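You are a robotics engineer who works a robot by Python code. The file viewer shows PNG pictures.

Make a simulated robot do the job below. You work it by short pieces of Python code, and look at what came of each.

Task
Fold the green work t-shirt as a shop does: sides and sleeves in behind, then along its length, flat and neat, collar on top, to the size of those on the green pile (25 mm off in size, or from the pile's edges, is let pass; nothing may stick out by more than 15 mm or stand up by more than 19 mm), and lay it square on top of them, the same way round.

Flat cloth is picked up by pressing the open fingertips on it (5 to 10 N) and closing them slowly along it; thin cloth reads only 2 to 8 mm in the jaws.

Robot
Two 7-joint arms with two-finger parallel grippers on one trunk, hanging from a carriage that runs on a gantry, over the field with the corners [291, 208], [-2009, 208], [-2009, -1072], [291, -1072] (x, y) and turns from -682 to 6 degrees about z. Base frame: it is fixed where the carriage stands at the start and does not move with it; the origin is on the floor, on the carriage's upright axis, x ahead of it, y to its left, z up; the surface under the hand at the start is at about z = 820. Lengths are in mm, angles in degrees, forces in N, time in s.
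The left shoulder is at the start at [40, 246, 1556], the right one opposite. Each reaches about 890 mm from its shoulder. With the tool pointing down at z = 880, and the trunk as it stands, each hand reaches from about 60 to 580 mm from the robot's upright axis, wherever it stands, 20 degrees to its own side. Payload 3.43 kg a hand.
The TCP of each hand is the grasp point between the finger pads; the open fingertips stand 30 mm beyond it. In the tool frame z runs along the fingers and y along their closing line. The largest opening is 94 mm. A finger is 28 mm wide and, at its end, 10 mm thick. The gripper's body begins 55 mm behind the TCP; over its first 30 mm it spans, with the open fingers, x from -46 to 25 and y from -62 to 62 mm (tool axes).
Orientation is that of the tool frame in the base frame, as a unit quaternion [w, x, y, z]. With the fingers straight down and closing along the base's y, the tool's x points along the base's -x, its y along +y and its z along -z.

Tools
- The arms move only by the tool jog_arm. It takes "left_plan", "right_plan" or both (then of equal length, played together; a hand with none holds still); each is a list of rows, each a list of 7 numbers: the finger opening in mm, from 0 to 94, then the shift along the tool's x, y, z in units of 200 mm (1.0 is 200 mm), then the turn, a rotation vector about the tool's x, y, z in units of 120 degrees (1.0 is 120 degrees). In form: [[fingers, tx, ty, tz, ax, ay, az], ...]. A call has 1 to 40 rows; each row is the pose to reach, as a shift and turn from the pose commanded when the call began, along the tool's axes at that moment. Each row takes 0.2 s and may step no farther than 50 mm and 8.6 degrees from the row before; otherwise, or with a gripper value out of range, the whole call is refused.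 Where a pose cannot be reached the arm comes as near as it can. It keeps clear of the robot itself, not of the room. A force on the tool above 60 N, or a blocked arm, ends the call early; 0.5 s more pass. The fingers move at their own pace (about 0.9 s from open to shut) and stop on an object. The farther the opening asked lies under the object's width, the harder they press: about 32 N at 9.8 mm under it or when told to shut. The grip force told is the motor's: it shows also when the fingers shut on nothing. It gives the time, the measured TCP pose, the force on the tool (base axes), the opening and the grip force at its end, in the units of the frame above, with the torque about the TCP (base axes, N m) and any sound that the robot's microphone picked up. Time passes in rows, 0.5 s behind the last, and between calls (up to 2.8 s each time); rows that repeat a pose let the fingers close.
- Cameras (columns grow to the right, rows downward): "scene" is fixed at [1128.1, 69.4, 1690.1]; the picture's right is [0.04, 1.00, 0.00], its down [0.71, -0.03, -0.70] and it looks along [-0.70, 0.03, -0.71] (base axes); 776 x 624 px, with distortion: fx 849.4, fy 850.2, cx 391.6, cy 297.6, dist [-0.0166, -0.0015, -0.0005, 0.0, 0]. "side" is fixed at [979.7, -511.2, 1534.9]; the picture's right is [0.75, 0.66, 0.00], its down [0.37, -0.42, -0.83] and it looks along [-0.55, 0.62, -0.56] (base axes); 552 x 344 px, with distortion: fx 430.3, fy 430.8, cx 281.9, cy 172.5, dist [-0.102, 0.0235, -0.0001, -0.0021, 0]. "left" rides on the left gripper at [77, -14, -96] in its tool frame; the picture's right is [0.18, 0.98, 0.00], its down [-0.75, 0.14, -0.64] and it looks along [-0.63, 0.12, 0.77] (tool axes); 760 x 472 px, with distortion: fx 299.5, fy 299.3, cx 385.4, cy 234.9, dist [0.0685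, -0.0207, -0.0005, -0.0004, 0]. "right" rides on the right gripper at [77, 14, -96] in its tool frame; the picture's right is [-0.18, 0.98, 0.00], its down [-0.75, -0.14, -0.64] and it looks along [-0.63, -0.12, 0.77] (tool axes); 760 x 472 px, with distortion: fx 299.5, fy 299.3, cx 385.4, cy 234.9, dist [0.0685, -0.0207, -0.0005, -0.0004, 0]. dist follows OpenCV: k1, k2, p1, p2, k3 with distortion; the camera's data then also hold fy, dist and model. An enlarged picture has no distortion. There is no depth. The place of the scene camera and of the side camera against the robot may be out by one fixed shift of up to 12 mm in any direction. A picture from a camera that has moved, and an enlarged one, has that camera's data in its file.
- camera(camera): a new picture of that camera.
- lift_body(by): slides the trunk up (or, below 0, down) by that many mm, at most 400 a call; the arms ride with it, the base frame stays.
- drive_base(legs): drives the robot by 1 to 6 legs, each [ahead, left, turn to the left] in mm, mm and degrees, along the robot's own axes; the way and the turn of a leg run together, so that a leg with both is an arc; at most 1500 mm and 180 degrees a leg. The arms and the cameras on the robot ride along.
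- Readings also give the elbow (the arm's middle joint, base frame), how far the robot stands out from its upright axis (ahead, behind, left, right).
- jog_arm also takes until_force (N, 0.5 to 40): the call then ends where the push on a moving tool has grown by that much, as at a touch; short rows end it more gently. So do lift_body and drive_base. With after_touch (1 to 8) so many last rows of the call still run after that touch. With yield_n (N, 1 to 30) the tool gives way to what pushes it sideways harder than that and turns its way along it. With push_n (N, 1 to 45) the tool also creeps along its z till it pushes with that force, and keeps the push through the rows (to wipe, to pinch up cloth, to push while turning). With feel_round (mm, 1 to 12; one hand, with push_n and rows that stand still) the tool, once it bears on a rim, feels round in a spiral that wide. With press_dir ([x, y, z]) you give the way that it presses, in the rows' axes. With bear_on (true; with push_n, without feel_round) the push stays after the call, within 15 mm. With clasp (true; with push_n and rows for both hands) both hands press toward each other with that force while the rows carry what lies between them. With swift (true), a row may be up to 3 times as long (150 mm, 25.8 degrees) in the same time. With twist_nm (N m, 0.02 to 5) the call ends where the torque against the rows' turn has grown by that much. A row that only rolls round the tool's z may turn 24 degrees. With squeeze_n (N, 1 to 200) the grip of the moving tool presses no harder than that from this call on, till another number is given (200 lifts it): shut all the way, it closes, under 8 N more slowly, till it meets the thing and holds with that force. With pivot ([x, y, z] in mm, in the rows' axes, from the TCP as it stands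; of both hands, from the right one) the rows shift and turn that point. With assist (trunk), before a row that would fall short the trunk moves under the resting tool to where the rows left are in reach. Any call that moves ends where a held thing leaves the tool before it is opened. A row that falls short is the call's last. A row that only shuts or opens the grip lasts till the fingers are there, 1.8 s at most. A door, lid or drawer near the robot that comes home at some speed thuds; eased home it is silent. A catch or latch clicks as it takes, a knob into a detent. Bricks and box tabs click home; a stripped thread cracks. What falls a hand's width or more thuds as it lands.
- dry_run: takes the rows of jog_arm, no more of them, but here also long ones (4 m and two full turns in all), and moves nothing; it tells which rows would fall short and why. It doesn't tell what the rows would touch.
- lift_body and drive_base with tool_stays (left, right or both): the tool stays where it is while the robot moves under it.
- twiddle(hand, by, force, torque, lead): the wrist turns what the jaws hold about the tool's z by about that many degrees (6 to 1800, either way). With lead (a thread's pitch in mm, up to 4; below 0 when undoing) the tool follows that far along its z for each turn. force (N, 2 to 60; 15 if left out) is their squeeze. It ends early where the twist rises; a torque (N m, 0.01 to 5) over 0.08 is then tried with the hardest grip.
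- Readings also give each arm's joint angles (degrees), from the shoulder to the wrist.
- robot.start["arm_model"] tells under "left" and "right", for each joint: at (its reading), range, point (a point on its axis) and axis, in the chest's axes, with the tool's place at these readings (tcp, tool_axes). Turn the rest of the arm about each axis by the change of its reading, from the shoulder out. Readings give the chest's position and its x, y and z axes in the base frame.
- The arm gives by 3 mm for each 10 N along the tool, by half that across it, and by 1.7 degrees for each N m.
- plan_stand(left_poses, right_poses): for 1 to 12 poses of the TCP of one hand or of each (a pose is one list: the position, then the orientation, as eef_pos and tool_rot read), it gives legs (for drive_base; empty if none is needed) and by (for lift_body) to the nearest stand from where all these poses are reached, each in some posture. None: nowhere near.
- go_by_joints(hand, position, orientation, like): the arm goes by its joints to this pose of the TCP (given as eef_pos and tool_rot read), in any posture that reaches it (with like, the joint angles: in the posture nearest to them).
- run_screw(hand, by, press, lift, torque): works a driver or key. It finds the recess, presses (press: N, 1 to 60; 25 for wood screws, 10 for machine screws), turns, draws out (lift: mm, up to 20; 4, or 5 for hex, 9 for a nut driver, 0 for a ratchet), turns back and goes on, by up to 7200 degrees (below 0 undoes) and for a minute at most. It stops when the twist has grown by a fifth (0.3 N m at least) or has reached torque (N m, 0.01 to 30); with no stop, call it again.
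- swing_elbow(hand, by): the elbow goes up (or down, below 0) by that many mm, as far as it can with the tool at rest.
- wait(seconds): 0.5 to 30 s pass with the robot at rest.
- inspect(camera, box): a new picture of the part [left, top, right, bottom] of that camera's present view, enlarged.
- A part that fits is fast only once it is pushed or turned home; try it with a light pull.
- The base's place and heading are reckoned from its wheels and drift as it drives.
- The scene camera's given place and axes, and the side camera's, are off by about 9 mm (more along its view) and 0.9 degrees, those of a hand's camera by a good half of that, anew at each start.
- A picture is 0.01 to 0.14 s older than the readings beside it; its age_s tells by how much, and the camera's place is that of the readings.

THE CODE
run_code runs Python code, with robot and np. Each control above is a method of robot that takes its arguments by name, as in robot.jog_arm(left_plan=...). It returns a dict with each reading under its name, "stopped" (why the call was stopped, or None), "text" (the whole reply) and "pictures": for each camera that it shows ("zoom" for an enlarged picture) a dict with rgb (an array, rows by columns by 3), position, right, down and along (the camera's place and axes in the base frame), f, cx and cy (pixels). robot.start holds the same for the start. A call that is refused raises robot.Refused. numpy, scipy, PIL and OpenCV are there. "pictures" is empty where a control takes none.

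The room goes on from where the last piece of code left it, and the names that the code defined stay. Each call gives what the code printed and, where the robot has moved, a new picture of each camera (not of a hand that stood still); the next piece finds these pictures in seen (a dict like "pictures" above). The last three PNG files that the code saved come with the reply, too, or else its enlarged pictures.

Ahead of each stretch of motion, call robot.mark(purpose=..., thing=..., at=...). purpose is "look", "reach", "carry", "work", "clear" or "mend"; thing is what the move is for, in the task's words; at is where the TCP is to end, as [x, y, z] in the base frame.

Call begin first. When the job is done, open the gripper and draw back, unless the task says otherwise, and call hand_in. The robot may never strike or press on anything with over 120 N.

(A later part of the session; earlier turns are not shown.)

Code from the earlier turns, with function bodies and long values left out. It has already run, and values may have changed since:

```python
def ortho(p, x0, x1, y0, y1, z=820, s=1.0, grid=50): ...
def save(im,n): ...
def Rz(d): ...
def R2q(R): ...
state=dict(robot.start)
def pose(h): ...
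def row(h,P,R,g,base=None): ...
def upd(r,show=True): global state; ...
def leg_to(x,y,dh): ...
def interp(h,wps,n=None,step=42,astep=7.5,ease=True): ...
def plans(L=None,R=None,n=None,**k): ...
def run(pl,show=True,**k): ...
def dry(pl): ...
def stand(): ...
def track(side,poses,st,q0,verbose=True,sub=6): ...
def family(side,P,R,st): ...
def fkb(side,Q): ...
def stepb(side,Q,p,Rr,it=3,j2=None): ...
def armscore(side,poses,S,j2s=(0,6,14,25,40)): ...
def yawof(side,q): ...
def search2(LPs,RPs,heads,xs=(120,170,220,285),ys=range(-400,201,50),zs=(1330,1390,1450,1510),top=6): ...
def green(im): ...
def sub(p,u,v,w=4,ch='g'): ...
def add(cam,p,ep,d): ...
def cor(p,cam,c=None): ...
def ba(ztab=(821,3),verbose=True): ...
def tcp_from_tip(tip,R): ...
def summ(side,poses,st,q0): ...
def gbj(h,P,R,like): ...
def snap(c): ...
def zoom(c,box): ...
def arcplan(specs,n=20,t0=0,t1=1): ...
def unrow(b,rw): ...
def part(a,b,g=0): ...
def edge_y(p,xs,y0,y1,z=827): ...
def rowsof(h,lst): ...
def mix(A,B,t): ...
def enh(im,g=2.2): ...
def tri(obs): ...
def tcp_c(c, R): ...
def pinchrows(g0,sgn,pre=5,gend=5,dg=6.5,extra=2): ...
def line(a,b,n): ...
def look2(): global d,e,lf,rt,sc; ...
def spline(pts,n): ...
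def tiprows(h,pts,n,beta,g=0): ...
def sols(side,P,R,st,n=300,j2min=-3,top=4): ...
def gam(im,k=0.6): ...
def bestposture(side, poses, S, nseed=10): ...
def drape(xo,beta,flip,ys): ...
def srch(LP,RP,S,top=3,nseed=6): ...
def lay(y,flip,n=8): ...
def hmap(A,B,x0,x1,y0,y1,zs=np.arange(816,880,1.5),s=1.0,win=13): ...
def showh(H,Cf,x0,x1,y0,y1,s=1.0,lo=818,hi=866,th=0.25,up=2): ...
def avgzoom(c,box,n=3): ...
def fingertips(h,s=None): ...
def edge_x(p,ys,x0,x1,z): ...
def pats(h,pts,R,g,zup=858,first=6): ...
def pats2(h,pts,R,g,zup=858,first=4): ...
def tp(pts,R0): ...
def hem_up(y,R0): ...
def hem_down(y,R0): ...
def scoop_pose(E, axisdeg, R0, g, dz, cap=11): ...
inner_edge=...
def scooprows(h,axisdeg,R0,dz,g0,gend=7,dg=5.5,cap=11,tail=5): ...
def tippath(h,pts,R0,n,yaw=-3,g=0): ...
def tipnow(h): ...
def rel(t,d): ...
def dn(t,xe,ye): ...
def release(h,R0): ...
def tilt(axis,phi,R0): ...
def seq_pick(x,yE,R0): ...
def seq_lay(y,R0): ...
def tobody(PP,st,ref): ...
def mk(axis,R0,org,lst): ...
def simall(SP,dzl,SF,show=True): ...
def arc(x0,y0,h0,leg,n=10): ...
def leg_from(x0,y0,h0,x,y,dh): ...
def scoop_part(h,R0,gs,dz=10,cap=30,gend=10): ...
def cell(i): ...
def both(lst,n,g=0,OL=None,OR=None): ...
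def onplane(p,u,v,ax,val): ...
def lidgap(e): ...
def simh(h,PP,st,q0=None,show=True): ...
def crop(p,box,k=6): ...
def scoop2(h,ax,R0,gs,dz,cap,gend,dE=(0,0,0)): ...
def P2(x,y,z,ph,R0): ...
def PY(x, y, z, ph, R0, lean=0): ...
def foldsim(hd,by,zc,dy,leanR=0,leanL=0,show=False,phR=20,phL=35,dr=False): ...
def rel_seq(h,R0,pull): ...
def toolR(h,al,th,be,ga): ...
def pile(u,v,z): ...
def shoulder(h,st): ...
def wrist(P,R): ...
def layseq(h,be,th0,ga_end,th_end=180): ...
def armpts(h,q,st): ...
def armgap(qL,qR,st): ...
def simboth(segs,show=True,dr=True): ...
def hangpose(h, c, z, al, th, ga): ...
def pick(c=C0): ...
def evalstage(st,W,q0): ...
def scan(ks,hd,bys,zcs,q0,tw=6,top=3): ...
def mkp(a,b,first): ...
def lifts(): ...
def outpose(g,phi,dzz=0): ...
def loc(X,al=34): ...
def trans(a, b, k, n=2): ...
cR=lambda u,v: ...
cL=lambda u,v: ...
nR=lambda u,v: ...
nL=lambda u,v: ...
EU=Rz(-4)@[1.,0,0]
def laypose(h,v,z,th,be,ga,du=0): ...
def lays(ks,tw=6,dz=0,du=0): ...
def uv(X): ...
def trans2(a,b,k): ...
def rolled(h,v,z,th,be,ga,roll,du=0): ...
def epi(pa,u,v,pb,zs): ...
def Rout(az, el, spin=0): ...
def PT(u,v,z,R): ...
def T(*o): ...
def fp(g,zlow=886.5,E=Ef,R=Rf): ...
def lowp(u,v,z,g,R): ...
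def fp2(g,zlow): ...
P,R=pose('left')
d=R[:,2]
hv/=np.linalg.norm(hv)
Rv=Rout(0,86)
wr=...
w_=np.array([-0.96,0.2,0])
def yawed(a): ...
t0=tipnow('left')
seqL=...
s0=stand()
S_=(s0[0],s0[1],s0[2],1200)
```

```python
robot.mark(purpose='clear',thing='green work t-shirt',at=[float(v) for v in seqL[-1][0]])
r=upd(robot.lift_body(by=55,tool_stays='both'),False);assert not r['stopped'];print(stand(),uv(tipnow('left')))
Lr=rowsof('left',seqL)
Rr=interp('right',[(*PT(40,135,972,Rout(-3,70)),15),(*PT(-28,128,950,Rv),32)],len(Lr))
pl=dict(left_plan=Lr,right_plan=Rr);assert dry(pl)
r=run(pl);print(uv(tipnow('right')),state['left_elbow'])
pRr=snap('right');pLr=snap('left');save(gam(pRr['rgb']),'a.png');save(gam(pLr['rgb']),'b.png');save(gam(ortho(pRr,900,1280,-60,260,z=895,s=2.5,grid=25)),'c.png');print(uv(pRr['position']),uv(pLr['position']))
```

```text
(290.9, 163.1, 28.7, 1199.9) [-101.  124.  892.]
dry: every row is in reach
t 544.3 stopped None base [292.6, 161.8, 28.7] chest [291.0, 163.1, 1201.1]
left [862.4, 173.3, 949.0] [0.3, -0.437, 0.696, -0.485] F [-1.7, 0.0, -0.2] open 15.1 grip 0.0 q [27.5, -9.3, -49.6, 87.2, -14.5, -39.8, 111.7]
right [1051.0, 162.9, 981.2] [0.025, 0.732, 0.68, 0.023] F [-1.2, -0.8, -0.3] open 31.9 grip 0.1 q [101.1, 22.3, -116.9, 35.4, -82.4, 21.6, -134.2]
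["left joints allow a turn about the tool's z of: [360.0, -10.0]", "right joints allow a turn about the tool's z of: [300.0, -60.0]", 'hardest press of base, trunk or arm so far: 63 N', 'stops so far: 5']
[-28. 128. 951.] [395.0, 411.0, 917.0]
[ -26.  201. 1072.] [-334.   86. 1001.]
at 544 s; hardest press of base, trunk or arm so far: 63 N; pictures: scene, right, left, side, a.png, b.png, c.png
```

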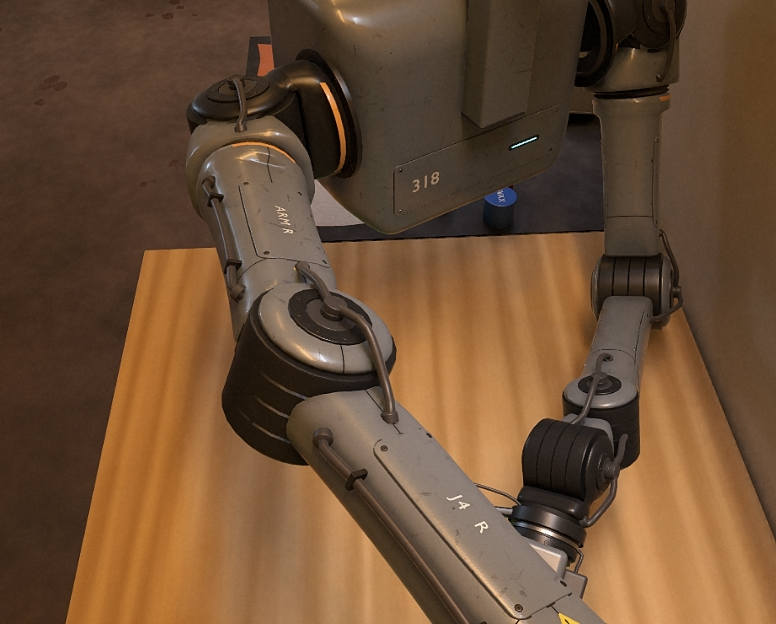

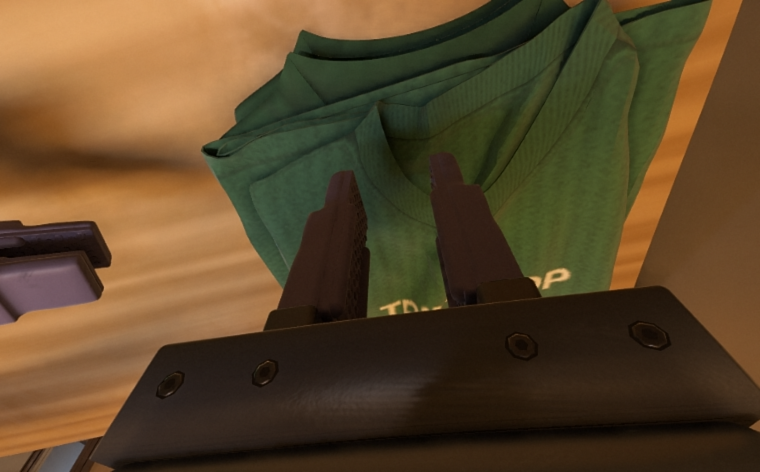

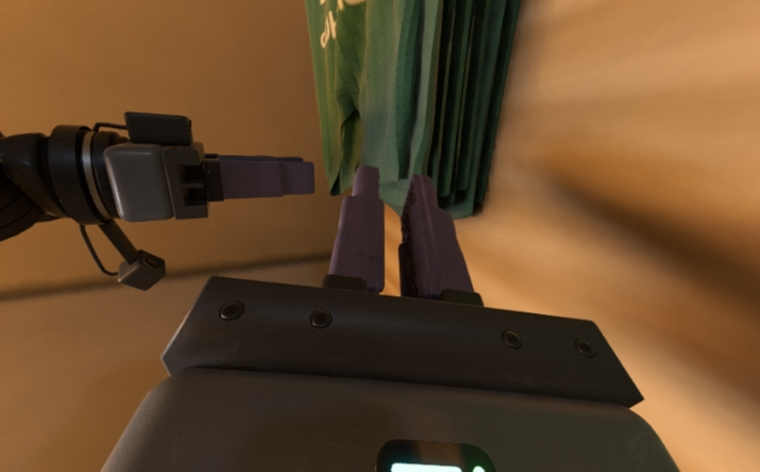

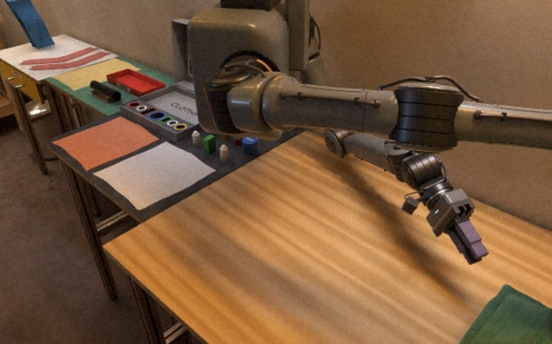

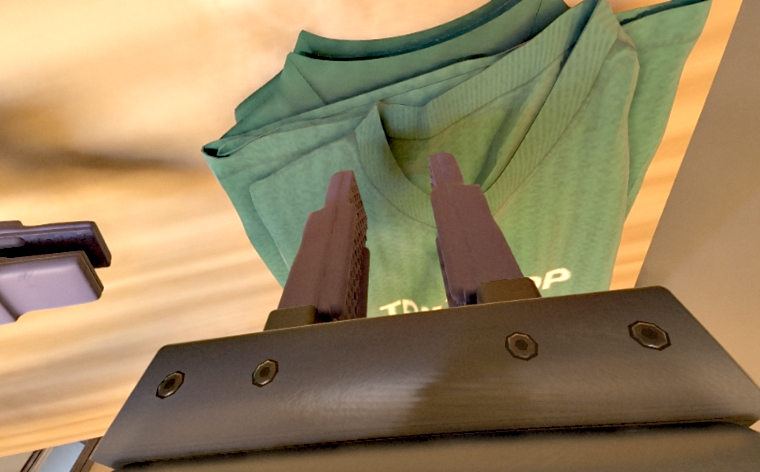

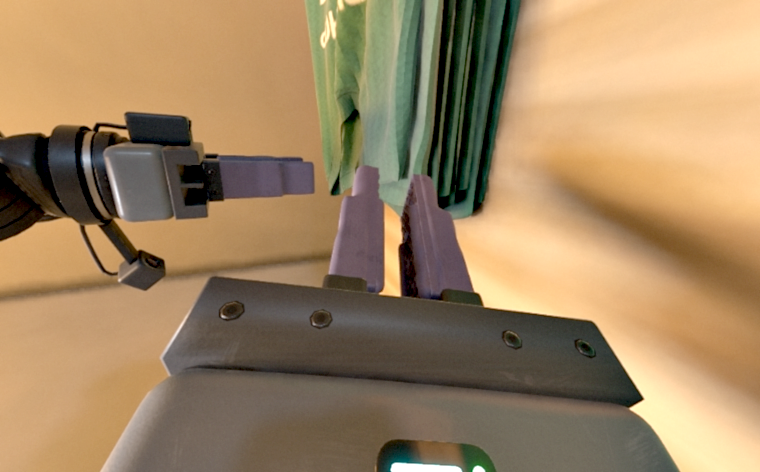

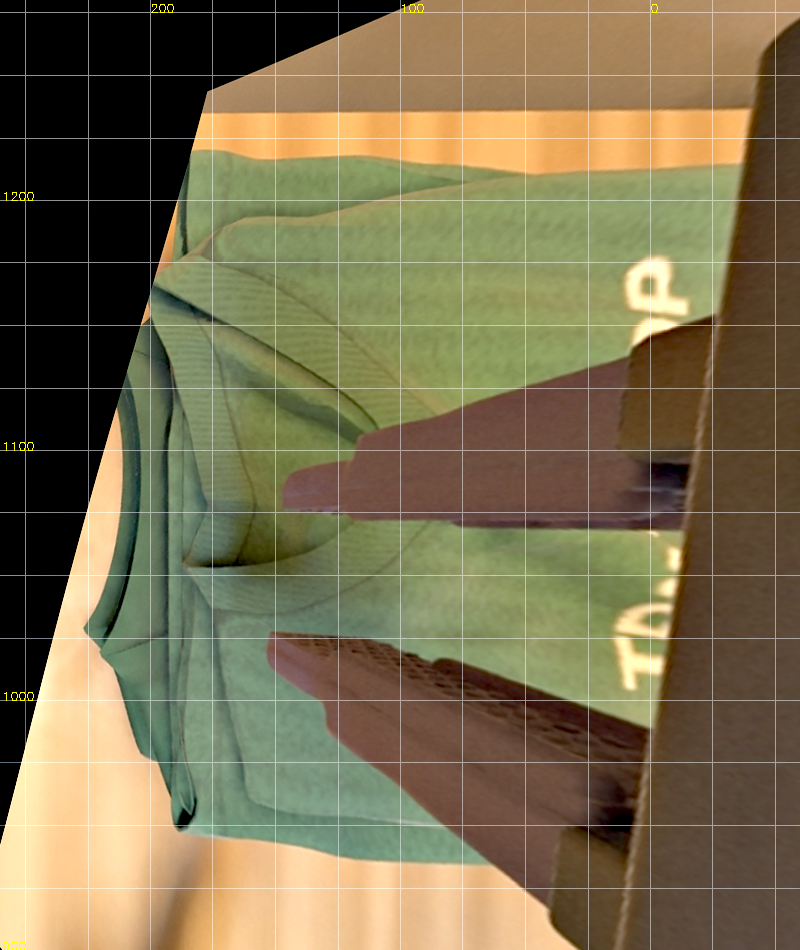

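```python
g0=34;En=pile(-48,132,892.5)
def fp3(g,z=892.5): 
    y=Rv[:,1]*np.sign(Rv[:,1]@EU);return tcp_from_tip(np.array([En[0],En[1],z])+np.array([y[0],y[1],0])*g/2,Rv),Rv
pl=plans(R=[(*fp3(g0,912),g0),(*fp3(g0),g0)],n=6);assert dry(pl)
robot.mark(purpose='mend',thing='green work t-shirt: pinch the near neck point',at=[float(v) for v in fp3(3)[0]])
r=run(pl,False);assert not r['stopped'];print(state['right_contact_force'],[uv(e) for e in inner_edge('right',-4)])
save(gam(zoom('right',[280,80,520,250])['rgb']),'a.png')
gs=[29,24,19,14,9,4,0,0];prev=state['right_opening'];rows=[]
for k,g in enumerate(gs):
    ge=max(0.75*max(g,prev-9)+0.25*prev,3);rows.append(row('right',*fp3(ge),g));prev=max(g,prev-9)
r=run(dict(right_plan=rows));print(uv(tipnow('right')))
save(gam(zoom('right',[280,80,520,250])['rgb']),'b.png')
```

```text
dry: every row is in reach
["right joints allow a turn about the tool's z of: [310.0, -60.0]", 'hardest press of base, trunk or arm so far: 63 N', 'stops so far: 5']
[0.4, -1.9, 0.4] [array([-48., 132., 891.]), array([-14., 132., 893.])]
t 548.2 stopped None base [292.6, 161.8, 28.7] chest [291.0, 163.0, 1200.6]
left [862.7, 173.4, 949.0] [0.3, -0.436, 0.696, -0.485] F [-1.7, -1.0, -0.7] open 15.1 grip 0.0 q [27.5, -9.3, -49.5, 87.2, -14.6, -39.8, 111.7]
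right [1032.6, 167.9, 922.7] [0.029, 0.728, 0.684, 0.027] F [0.7, -1.1, 0.3] open 2.0 grip 31.6 q [98.9, 27.7, -117.7, 49.9, -74.1, 17.3, -123.9]
["right joints allow a turn about the tool's z of: [300.0, -60.0]", 'hardest press of base, trunk or arm so far: 63 N', 'stops so far: 5']
[-46. 132. 893.]
at 548 s; hardest press of base, trunk or arm so far: 63 N; pictures: scene, right, side, a.png, b.png
```

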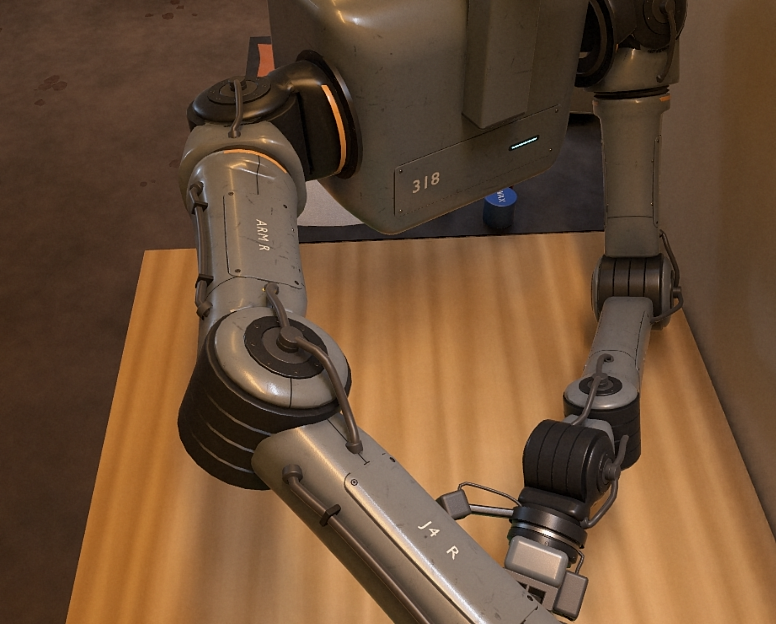

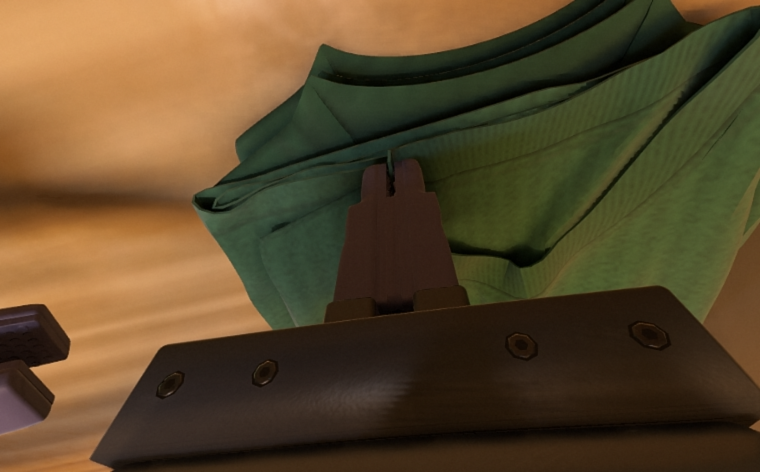

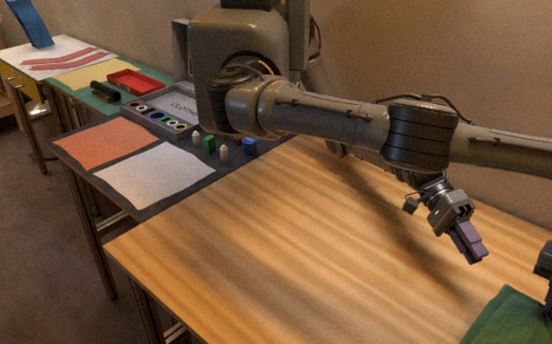

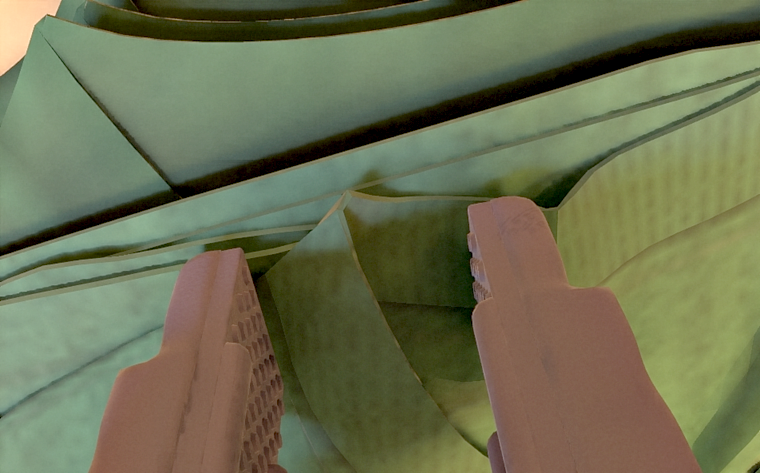

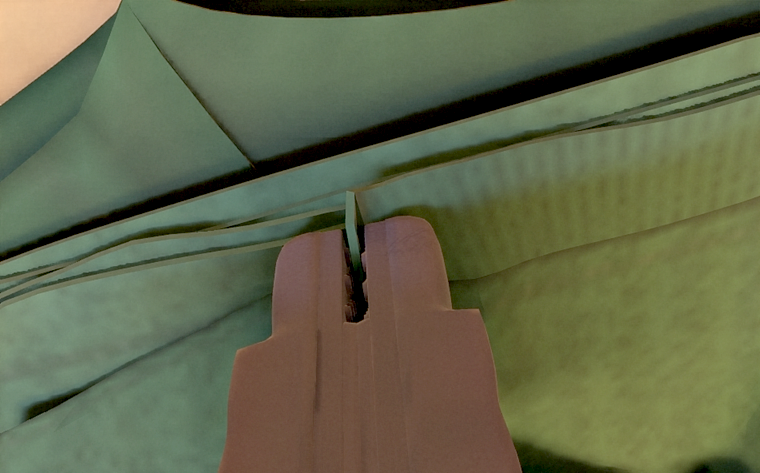

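```python
wps=[(*PT(-52,137,912,Rout(4,87)),0),(*PT(-72,152,914,Rout(14,92)),0),(*PT(-76,155,895,Rout(16,97)),0)]
Q=simboth([(stand(),{'right':[w[:2] for w in wps],'left':[pose('left')]*3})],dr=False)
pl=plans(R=wps,n=10);assert dry(pl)
robot.mark(purpose='mend',thing='green work t-shirt: draw the near neck point out',at=[float(v) for v in wps[-1][0]])
r=run(pl);print(uv(tipnow('right')))
pRs=snap('right');save(gam(pRs['rgb']),'a.png');save(gam(zoom('left',[260,0,560,260])['rgb']),'b.png');save(gam(ortho(pRs,900,1280,-60,260,z=892,s=2.5,grid=25)),'c.png')
```

```text
0 [ 28  -9 -49  87 -15 -40 112] [ 101   26 -118   49  -76   20 -128] err [0 0] gap 66 elL [395 412 917] lid 500 ymax 412 elRz 1245
1 [ 28  -9 -49  87 -15 -40 112] [ 101   21 -122   43  -79   29 -140] err [0 0] gap 64 elL [395 412 917] lid 500 ymax 412 elRz 1244
2 [ 28  -9 -49  87 -15 -40 112] [  97   11 -139   29  -77   49 -146] err [0 0] gap 60 elL [395 412 917] lid 500 ymax 412 elRz 1218
dry: every row is in reach
t 550.8 stopped None base [292.6, 161.7, 28.7] chest [291.0, 163.1, 1199.6]
left [862.9, 173.6, 949.2] [0.3, -0.436, 0.696, -0.485] F [-2.1, 0.4, 0.9] open 15.1 grip 0.0 q [27.6, -9.4, -49.4, 87.3, -14.7, -39.9, 111.8]
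right [1010.7, 193.8, 924.8] [-0.04, 0.631, 0.773, -0.05] F [0.1, -2.5, 0.6] open 2.0 grip 32.1 q [98.7, 11.7, -142.1, 32.7, -73.8, 50.9, -141.6]
["right joints allow a turn about the tool's z of: [320.0, -40.0]", 'hardest press of base, trunk or arm so far: 63 N', 'stops so far: 5']
[-76. 155. 895.]
at 551 s; hardest press of base, trunk or arm so far: 63 N; pictures: scene, right, side, a.png, b.png, c.png
```

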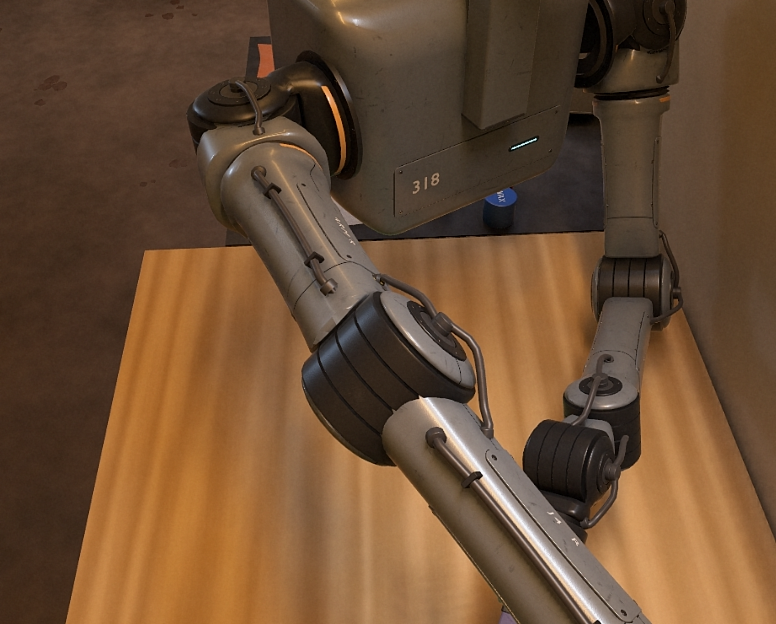

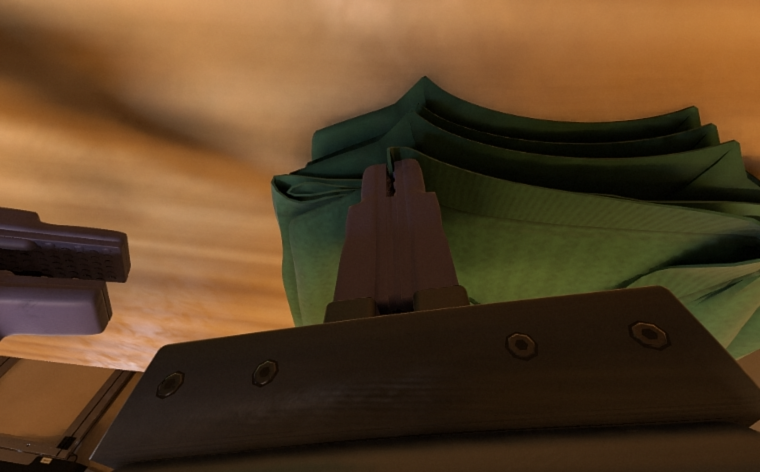

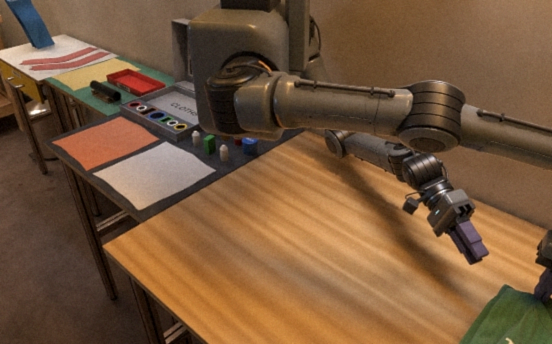

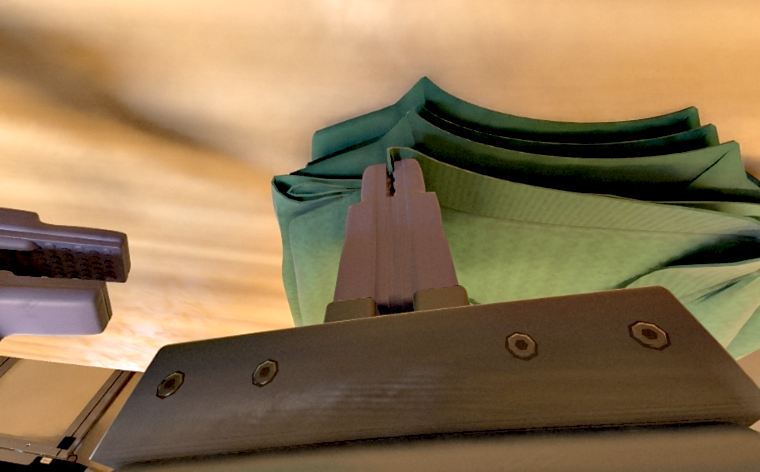

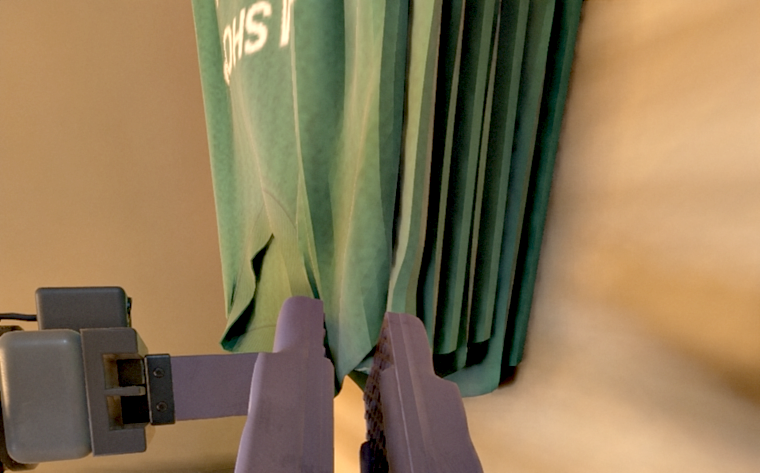

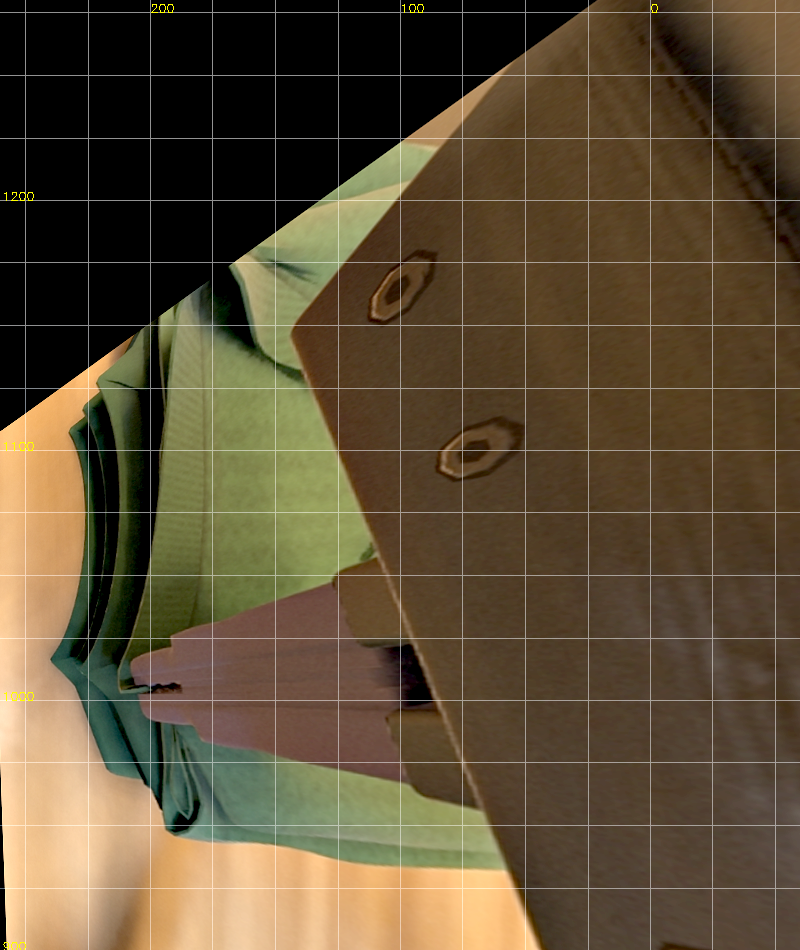

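```python
R=pose('right')[1]
seq=[(*PT(-76,155,895,R),15),(*PT(-76,155,895,R),15),(*PT(-74,155,902,R),15),(*PT(-70,155,925,R),15)]
wps=[(*PT(-66,155,945,Rout(12,92)),12),(*PT(0,135,1060,Rout(0,76)),0)]
pl=dict(right_plan=rowsof('right',seq+[(*PT(-62,153,960,Rout(12,92)),10),(*PT(-45,148,995,Rout(8,87)),5),(*PT(-25,142,1025,Rout(4,82)),0),(*PT(-8,137,1050,Rout(1,78)),0),(*PT(0,135,1060,Rout(0,76)),0)]));assert dry(pl)
robot.mark(purpose='clear',thing='green work t-shirt',at=[float(v) for v in wps[-1][0]])
r=run(pl);print(uv(tipnow('right')))
pRt=snap('right');save(gam(pRt['rgb']),'a.png');save(gam(zoom('left',[260,0,560,260])['rgb']),'b.png');save(gam(ortho(pRt,880,1280,-230,260,z=888,s=2,grid=25)),'c.png');print(uv(pRt['position']))
```

```text
dry: every row is in reach
t 554.1 stopped None base [292.6, 161.7, 28.7] chest [290.9, 163.0, 1200.2]
left [862.8, 173.6, 949.0] [0.3, -0.436, 0.696, -0.485] F [-2.5, -0.9, 0.3] open 15.1 grip 0.1 q [27.6, -9.4, -49.4, 87.2, -14.6, -39.8, 111.8]
right [1074.0, 168.7, 1089.6] [0.088, 0.725, 0.678, 0.083] F [1.0, -2.0, 0.3] open 0.0 grip 25.1 q [116.7, 20.3, -134.4, 44.3, -74.9, 30.6, -125.3]
["right joints allow a turn about the tool's z of: [300.0, -50.0]", 'hardest press of base, trunk or arm so far: 63 N', 'stops so far: 5']
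[  -0.  136. 1060.]
[ -20.  209. 1180.]
at 554 s; hardest press of base, trunk or arm so far: 63 N; pictures: scene, right, side, a.png, b.png, c.png
```

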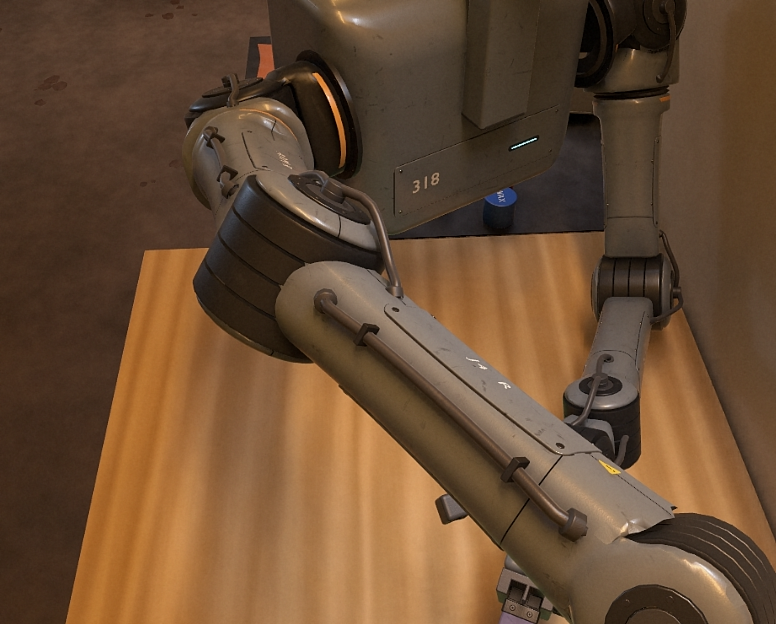

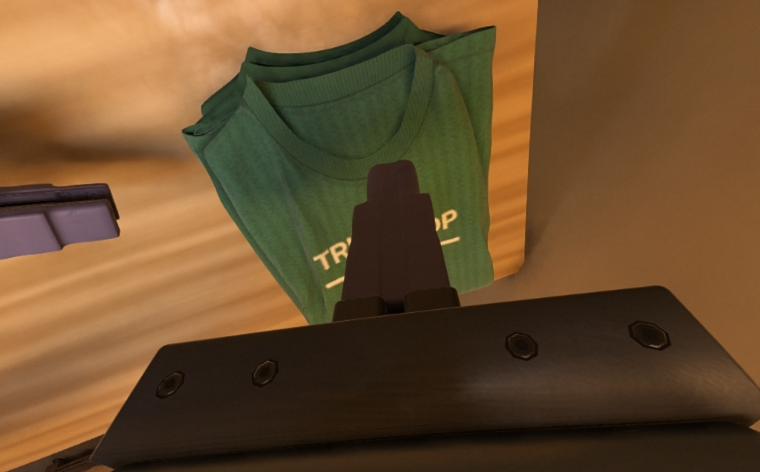

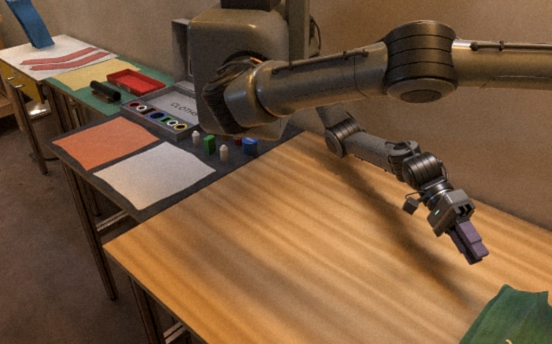

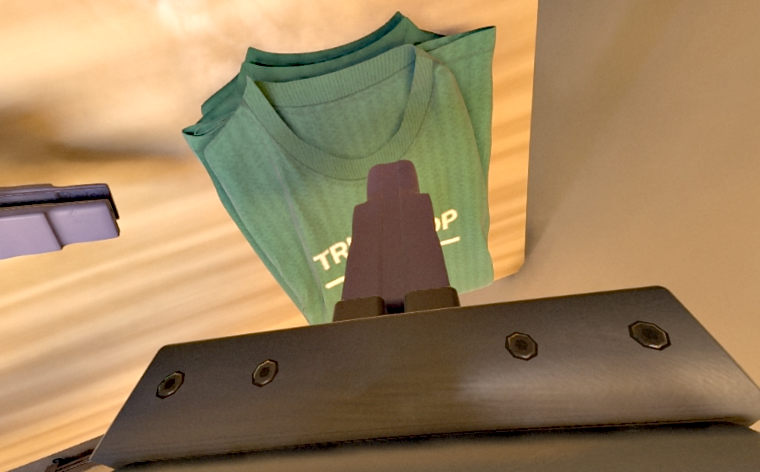

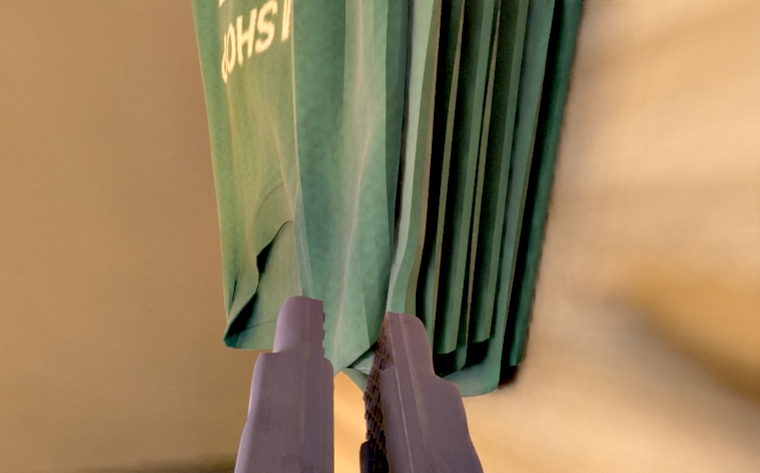

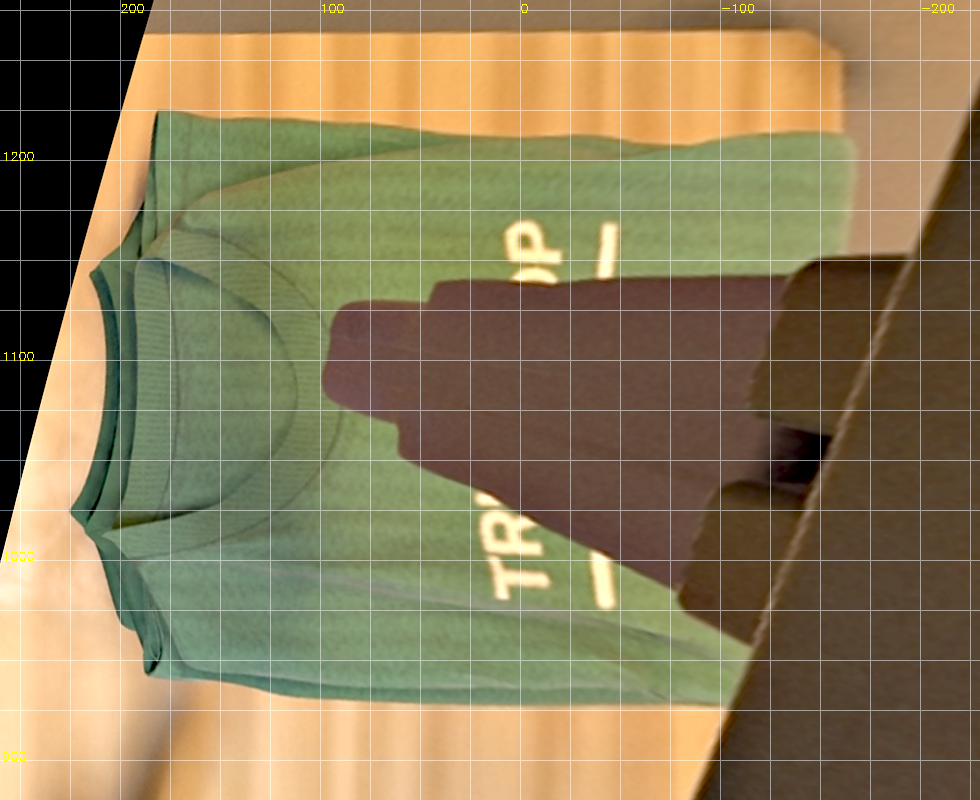

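```python
Rs_=Rout(6,68)
wps=[(*PT(55,132,1000,Rout(3,70)),20),(*PT(96,128,945,Rs_),36)]
Q=simboth([(stand(),{'right':[w[:2] for w in wps]+[PT(100,120,897,Rs_),PT(122,124,900,Rout(6,58))],'left':[pose('left')]*4})])
pl=plans(R=wps,n=7)
if dry(pl):
    robot.mark(purpose='reach',thing='green work t-shirt: far shoulder',at=[float(v) for v in wps[-1][0]])
    r=run(pl);print(uv(tipnow('right')))
    pRu=snap('right');zA=avgzoom('right',[260,40,520,230],2);save(gam(zA['rgb']),'a.png');save(gam(ortho(pRu,1080,1260,40,230,z=895,s=4,grid=25)),'c.png');print(uv(pRu['position']))
```

```text
0 [ 28  -9 -49  87 -15 -40 112] [ 108   19 -137   37  -63   27 -127] err [0 0] gap 171 elL [395 412 917] lid 500 ymax 412 elRz 1280
1 [ 28  -9 -49  87 -15 -40 112] [  95   13 -146   16  -52   38 -128] err [0 2] gap 124 elL [395 412 917] lid 500 ymax 412 elRz 1205
2 [ 28  -9 -49  87 -15 -40 112] [  90   14 -146   15  -47   37 -126] err [0 2] gap 97 elL [395 412 917] lid 500 ymax 412 elRz 1176
3 [ 28  -9 -49  87 -15 -40 112] [  85   11 -126    3  -51   20 -142] err [0 0] gap 77 elL [395 412 917] lid 500 ymax 412 elRz 1154
dry: right hand would fall short: row 2, 3 (row 2: joint 3 at its end (1 is at the shoulder); short by 5.0 mm and 0.0 degrees; another posture of the arm reaches the last pose; with assist the robot looks for a place from which the rows are in reach)
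dry: every row is in reach
t 556.6 stopped None base [292.6, 161.7, 28.7] chest [290.9, 163.0, 1201.0]
left [862.7, 173.6, 948.9] [0.3, -0.436, 0.696, -0.485] F [-1.1, -1.3, 0.7] open 15.1 grip 0.0 q [27.5, -9.3, -49.5, 87.1, -14.6, -39.7, 111.7]
right [1163.8, 153.0, 972.5] [0.135, 0.681, 0.706, 0.138] F [0.3, -2.6, -0.6] open 36.2 grip 0.1 q [93.8, 11.9, -147.5, 12.7, -52.6, 40.7, -128.8]
["right joints allow a turn about the tool's z of: [0.0, 0.0]", 'hardest press of base, trunk or arm so far: 63 N', 'stops so far: 5']
[ 95. 127. 945.]
[  51.  197. 1060.]
at 557 s; hardest press of base, trunk or arm so far: 63 N; pictures: scene, right, side, a.png, c.png
```

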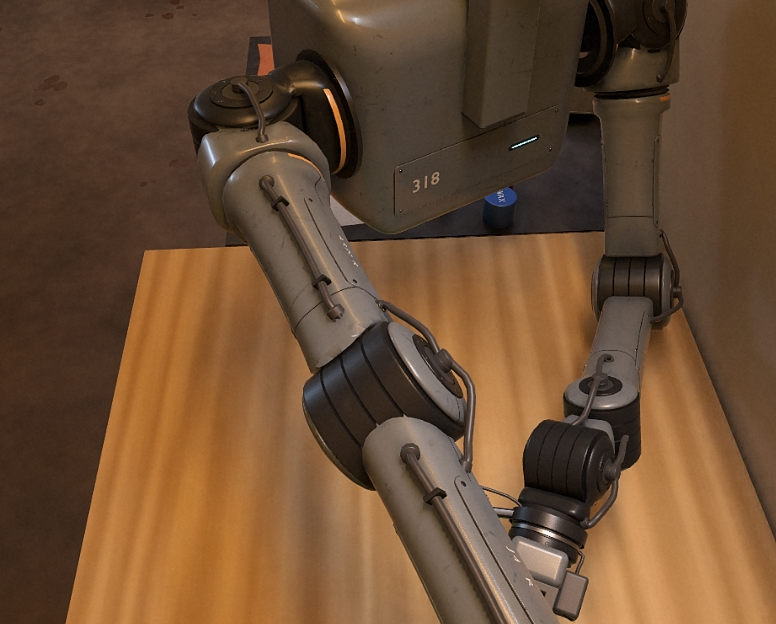

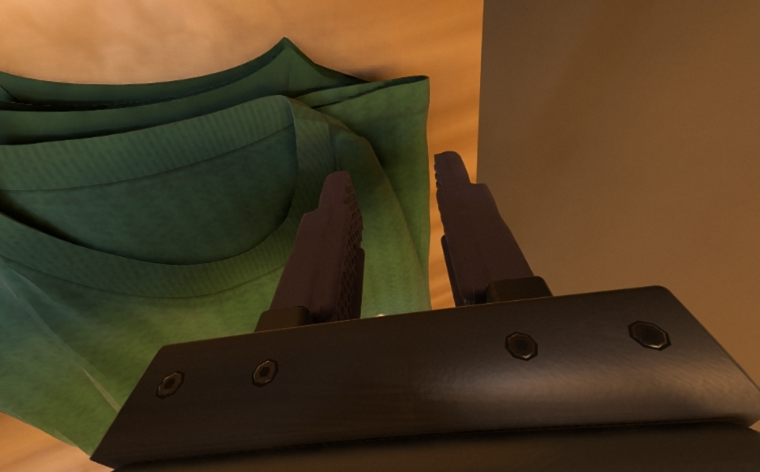

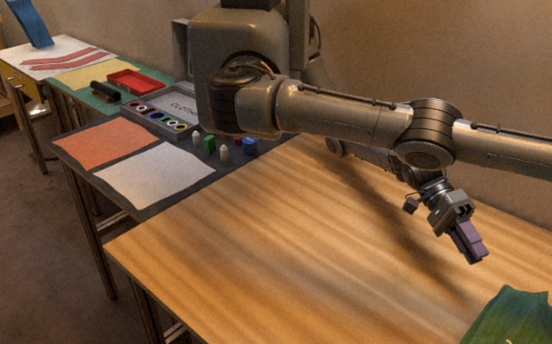

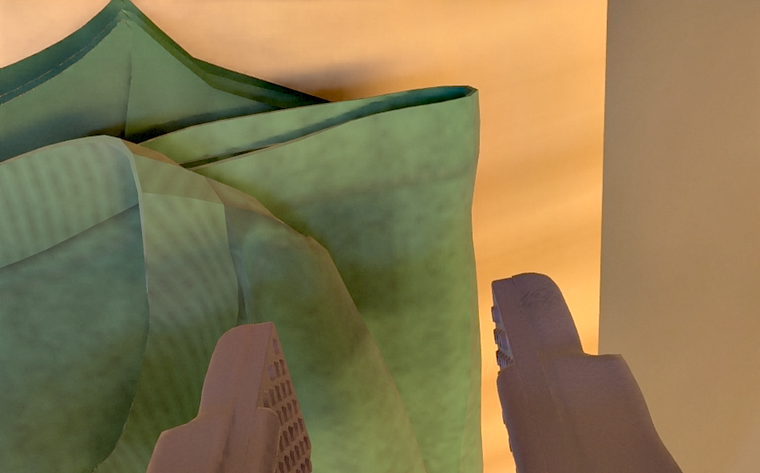

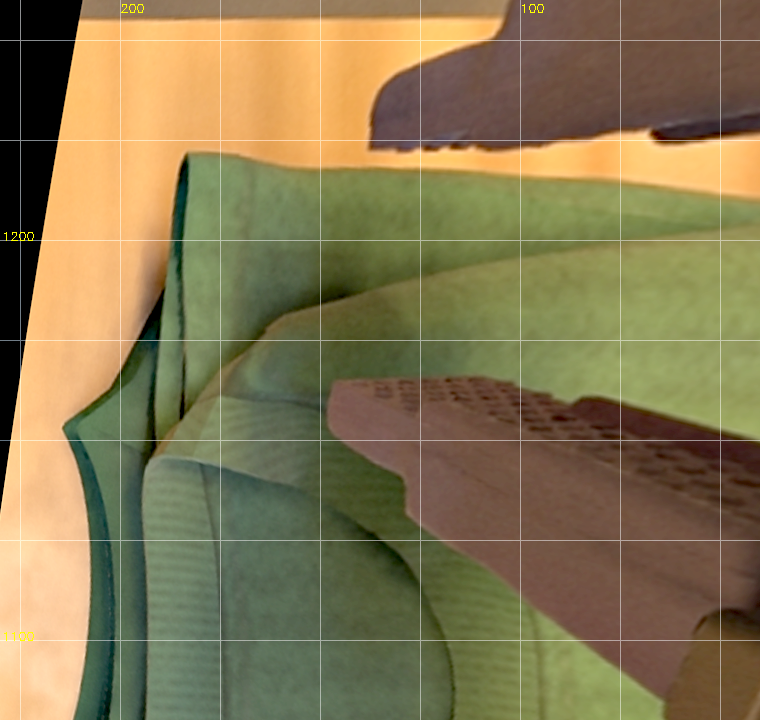

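```python
s0=stand();S_=(290,146,50,1200)
qL=np.array(state['left_joint angles'])
for f in(0.33,0.66,1):
    st=tuple(np.array(s0)*(1-f)+np.array(S_)*f);t,Rt,p=armpts('left',qL,st);qR=track('right',[pose('right')],st,state['right_joint angles'],False,3)[0]
    print(np.round(st),'Lelbow',p[3].round(),'ymax',p[:,1].max().round(),'hand',t.round(),'qR',np.round(qR),'gap',round(armgap(qL,qR,st)))
Rs_=Rout(0,84)
PP=[pose('right'),PT(96,122,925,Rs_),PT(96,122,893,Rs_),PT(128,124,900,Rout(0,74)),PT(122,-160,890,Rout(0,76)),PT(-120,-160,890,Rout(0,90)),PT(-120,130,890,Rout(0,90))]
Q=simh('right',PP,S_)
```

```text
[ 291.  157.   36. 1201.] Lelbow [363. 417. 917.] ymax 417.0 hand [857. 237. 948.] qR [  92.   21.  -95.    3.  -71.   -2. -165.] gap 164
[ 290.  152.   43. 1200.] Lelbow [331. 418. 917.] ymax 418.0 hand [842. 300. 947.] qR [  93.   30.  -93.    3.  -75.   -4. -166.] gap 199
[ 290.  146.   50. 1200.] Lelbow [297. 415. 916.] ymax 415.0 hand [819. 363. 947.] qR [  94.   39.  -92.    3.  -78.   -5. -168.] gap 228
right [  94.   39.  -92.    3.  -78.   -5. -168.] err 18 elbow [ 830.  116. 1218.] lid 990
right [  97.   39. -146.   18.  -68.   46. -137.] err 3 elbow [ 834.  102. 1210.] lid 997
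right [  93.   38. -146.   17.  -63.   47. -134.] err 2 elbow [ 833.  104. 1190.] lid 994
right [  90.   37. -135.   10.  -64.   35. -139.] err 0 elbow [ 830.  115. 1177.] lid 986
right [  85.   61. -123.    3.  -68.   36. -171.] err 3 elbow [ 841.  -20. 1166.] lid 1045
right [ 129.   90. -146.   67.  -83.   10. -149.] err 94 elbow [ 784. -175. 1192.] lid 1074
right [-43. 123.  18.  97. -57.  19. -96.] err 0 elbow [ 817.  -46. 1318.] lid 1055
at 557 s; hardest press of base, trunk or arm so far: 63 N; pictures: none, as the robot has not moved
```

```python
print(robot.start['arm_model']['right'].keys() if isinstance(robot.start['arm_model']['right'],dict) else '');print([j['range'] for j in robot.start['arm_model']['right']['joints']])
for q0_ in([80,40,-30,50,-60,-70,-140],[110,40,-125,50,-70,30,-130]):
    Q=simh('right',PP,S_,q0=np.array(q0_,float));print()
```

```text
dict_keys(['at', 'range', 'point', 'axis', 'slides', 'tcp', 'tool_axes'])
Traceback (most recent call last):
  File "code255", line 1, in <module>
    print(robot.start['arm_model']['right'].keys() if isinstance(robot.start['arm_model']['right'],dict) else '');print([j['range'] for j in robot.start['arm_model']['right']['joints']])
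                                                                                                                                             ~~~~~~~~~~~~~~~~~~~~~~~~~~~~~~~~~^^^^^^^^^^
KeyError: 'joints'
at 557 s; hardest press of base, trunk or arm so far: 63 N; pictures: none, as the robot has not moved
```

```python
print(robot.start['arm_model']['right']['range'])
for q0_ in([80,40,-30,50,-60,-70,-140],[110,40,-125,50,-70,30,-130]):
    Q=simh('right',PP,S_,q0=np.array(q0_,float));print()
```

```text
[[-66.0, 170.0], [-23.0, 147.0], [-147.0, 147.0], [2.0, 144.0], [-84.0, 84.0], [-115.0, 115.0], [-172.0, 172.0]]
right [  72.   60.  -49.   50.  -83.  -35. -153.] err 0 elbow [ 840.  -20. 1162.] lid 1044
right [  87.   46.  -49.    8.  -81.  -40. -171.] err 10 elbow [ 841.   69. 1208.] lid 1014
right [  84.   45.  -52.    8.  -78.  -35. -171.] err 11 elbow [ 840.   72. 1191.] lid 1011
right [  85.   45.  -63.    9.  -71.  -28. -171.] err 4 elbow [ 839.   78. 1191.] lid 1008
right [  92.   74. -106.   25.  -71.   11. -171.] err 0 elbow [ 827.  -90. 1196.] lid 1066
right [  79.  111.  -86.   99.  -83.    3. -138.] err 0 elbow [ 697. -261. 1221.] lid 1059
right [-43. 123.  18.  97. -57.  19. -96.] err 0 elbow [ 817.  -46. 1318.] lid 1055

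right [ 115.   59. -133.   60.  -63.    4. -130.] err 0 elbow [ 837.  -20. 1262.] lid 1051
right [  97.   39. -146.   18.  -68.   46. -137.] err 3 elbow [ 834.  102. 1210.] lid 997
right [  93.   38. -146.   17.  -63.   47. -134.] err 2 elbow [ 833.  104. 1190.] lid 994
right [  90.   37. -135.   10.  -64.   35. -139.] err 0 elbow [ 830.  115. 1177.] lid 986
right [  85.   61. -123.    3.  -68.   36. -171.] err 3 elbow [ 841.  -20. 1166.] lid 1045
right [ 129.   90. -146.   67.  -83.   10. -149.] err 94 elbow [ 784. -175. 1192.] lid 1074
right [-43. 123.  18.  97. -57.  19. -96.] err 0 elbow [ 817.  -46. 1318.] lid 1055
at 557 s; hardest press of base, trunk or arm so far: 63 N; pictures: none, as the robot has not moved
```

```python
for S_ in[(290,160,38,1200),(290,165,43,1200)]:
  for el,el2 in((76,66),(72,62)):
    PP=[pose('right'),PT(96,122,925,Rout(0,el)),PT(96,122,893,Rout(0,el)),PT(128,124,900,Rout(0,el2))]
    print(S_,el);Q=simh('right',PP,S_,q0=np.array([105,30,-130,40,-66,25,-130.]))
    dry({'right_plan':[row('right',P,R,20) for P,R in tobody(PP,S_,stand())]})
```

```text
(290, 160, 38, 1200) 76
right [ 105.   37. -131.   44.  -59.   15. -131.] err 0 elbow [ 808.   17. 1255.] lid 1009
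right [  95.   24. -146.   17.  -59.   42. -129.] err 3 elbow [ 799.   89. 1203.] lid 968
right [  92.   24. -146.   16.  -56.   42. -126.] err 2 elbow [ 798.   90. 1183.] lid 965
right [  89.   24. -138.   12.  -54.   30. -129.] err 0 elbow [ 796.   95. 1173.] lid 960
dry: right hand would fall short: row 2, 3 (row 2: joint 3 at its end (1 is at the shoulder); short by 4.0 mm and 2.0 degrees; another posture of the arm reaches the last pose; with assist the robot looks for a place from which the rows are in reach)
(290, 160, 38, 1200) 72
right [ 105.   37. -131.   44.  -59.   15. -131.] err 0 elbow [ 808.   17. 1255.] lid 1009
right [  99.   29. -136.   28.  -61.   27. -129.] err 0 elbow [ 805.   62. 1225.] lid 985
right [  95.   29. -135.   27.  -58.   26. -128.] err 0 elbow [ 805.   64. 1206.] lid 983
right [  97.   33. -132.   34.  -52.   13. -125.] err 0 elbow [ 809.   43. 1213.] lid 995
dry: every row is in reach
(290, 165, 43, 1200) 76
right [ 110.   48. -132.   53.  -60.   10. -131.] err 0 elbow [ 821.   -0. 1263.] lid 1030
right [ 101.   37. -137.   30.  -64.   30. -132.] err 0 elbow [ 821.   68. 1231.] lid 999
right [  97.   37. -136.   30.  -61.   29. -130.] err 0 elbow [ 822.   69. 1214.] lid 998
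right [  99.   41. -133.   37.  -54.   15. -127.] err 0 elbow [ 825.   45. 1222.] lid 1010
dry: every row is in reach
(290, 165, 43, 1200) 72
right [ 110.   48. -132.   53.  -60.   10. -131.] err 0 elbow [ 821.   -0. 1263.] lid 1030
right [ 104.   43. -132.   42.  -62.   17. -128.] err 0 elbow [ 824.   33. 1245.] lid 1016
right [ 101.   43. -132.   42.  -59.   17. -127.] err 0 elbow [ 825.   35. 1229.] lid 1015
right [ 101.   45. -131.   46.  -53.    6. -125.] err 0 elbow [ 826.   22. 1230.] lid 1021
dry: every row is in reach
at 557 s; hardest press of base, trunk or arm so far: 63 N; pictures: scene, side
```

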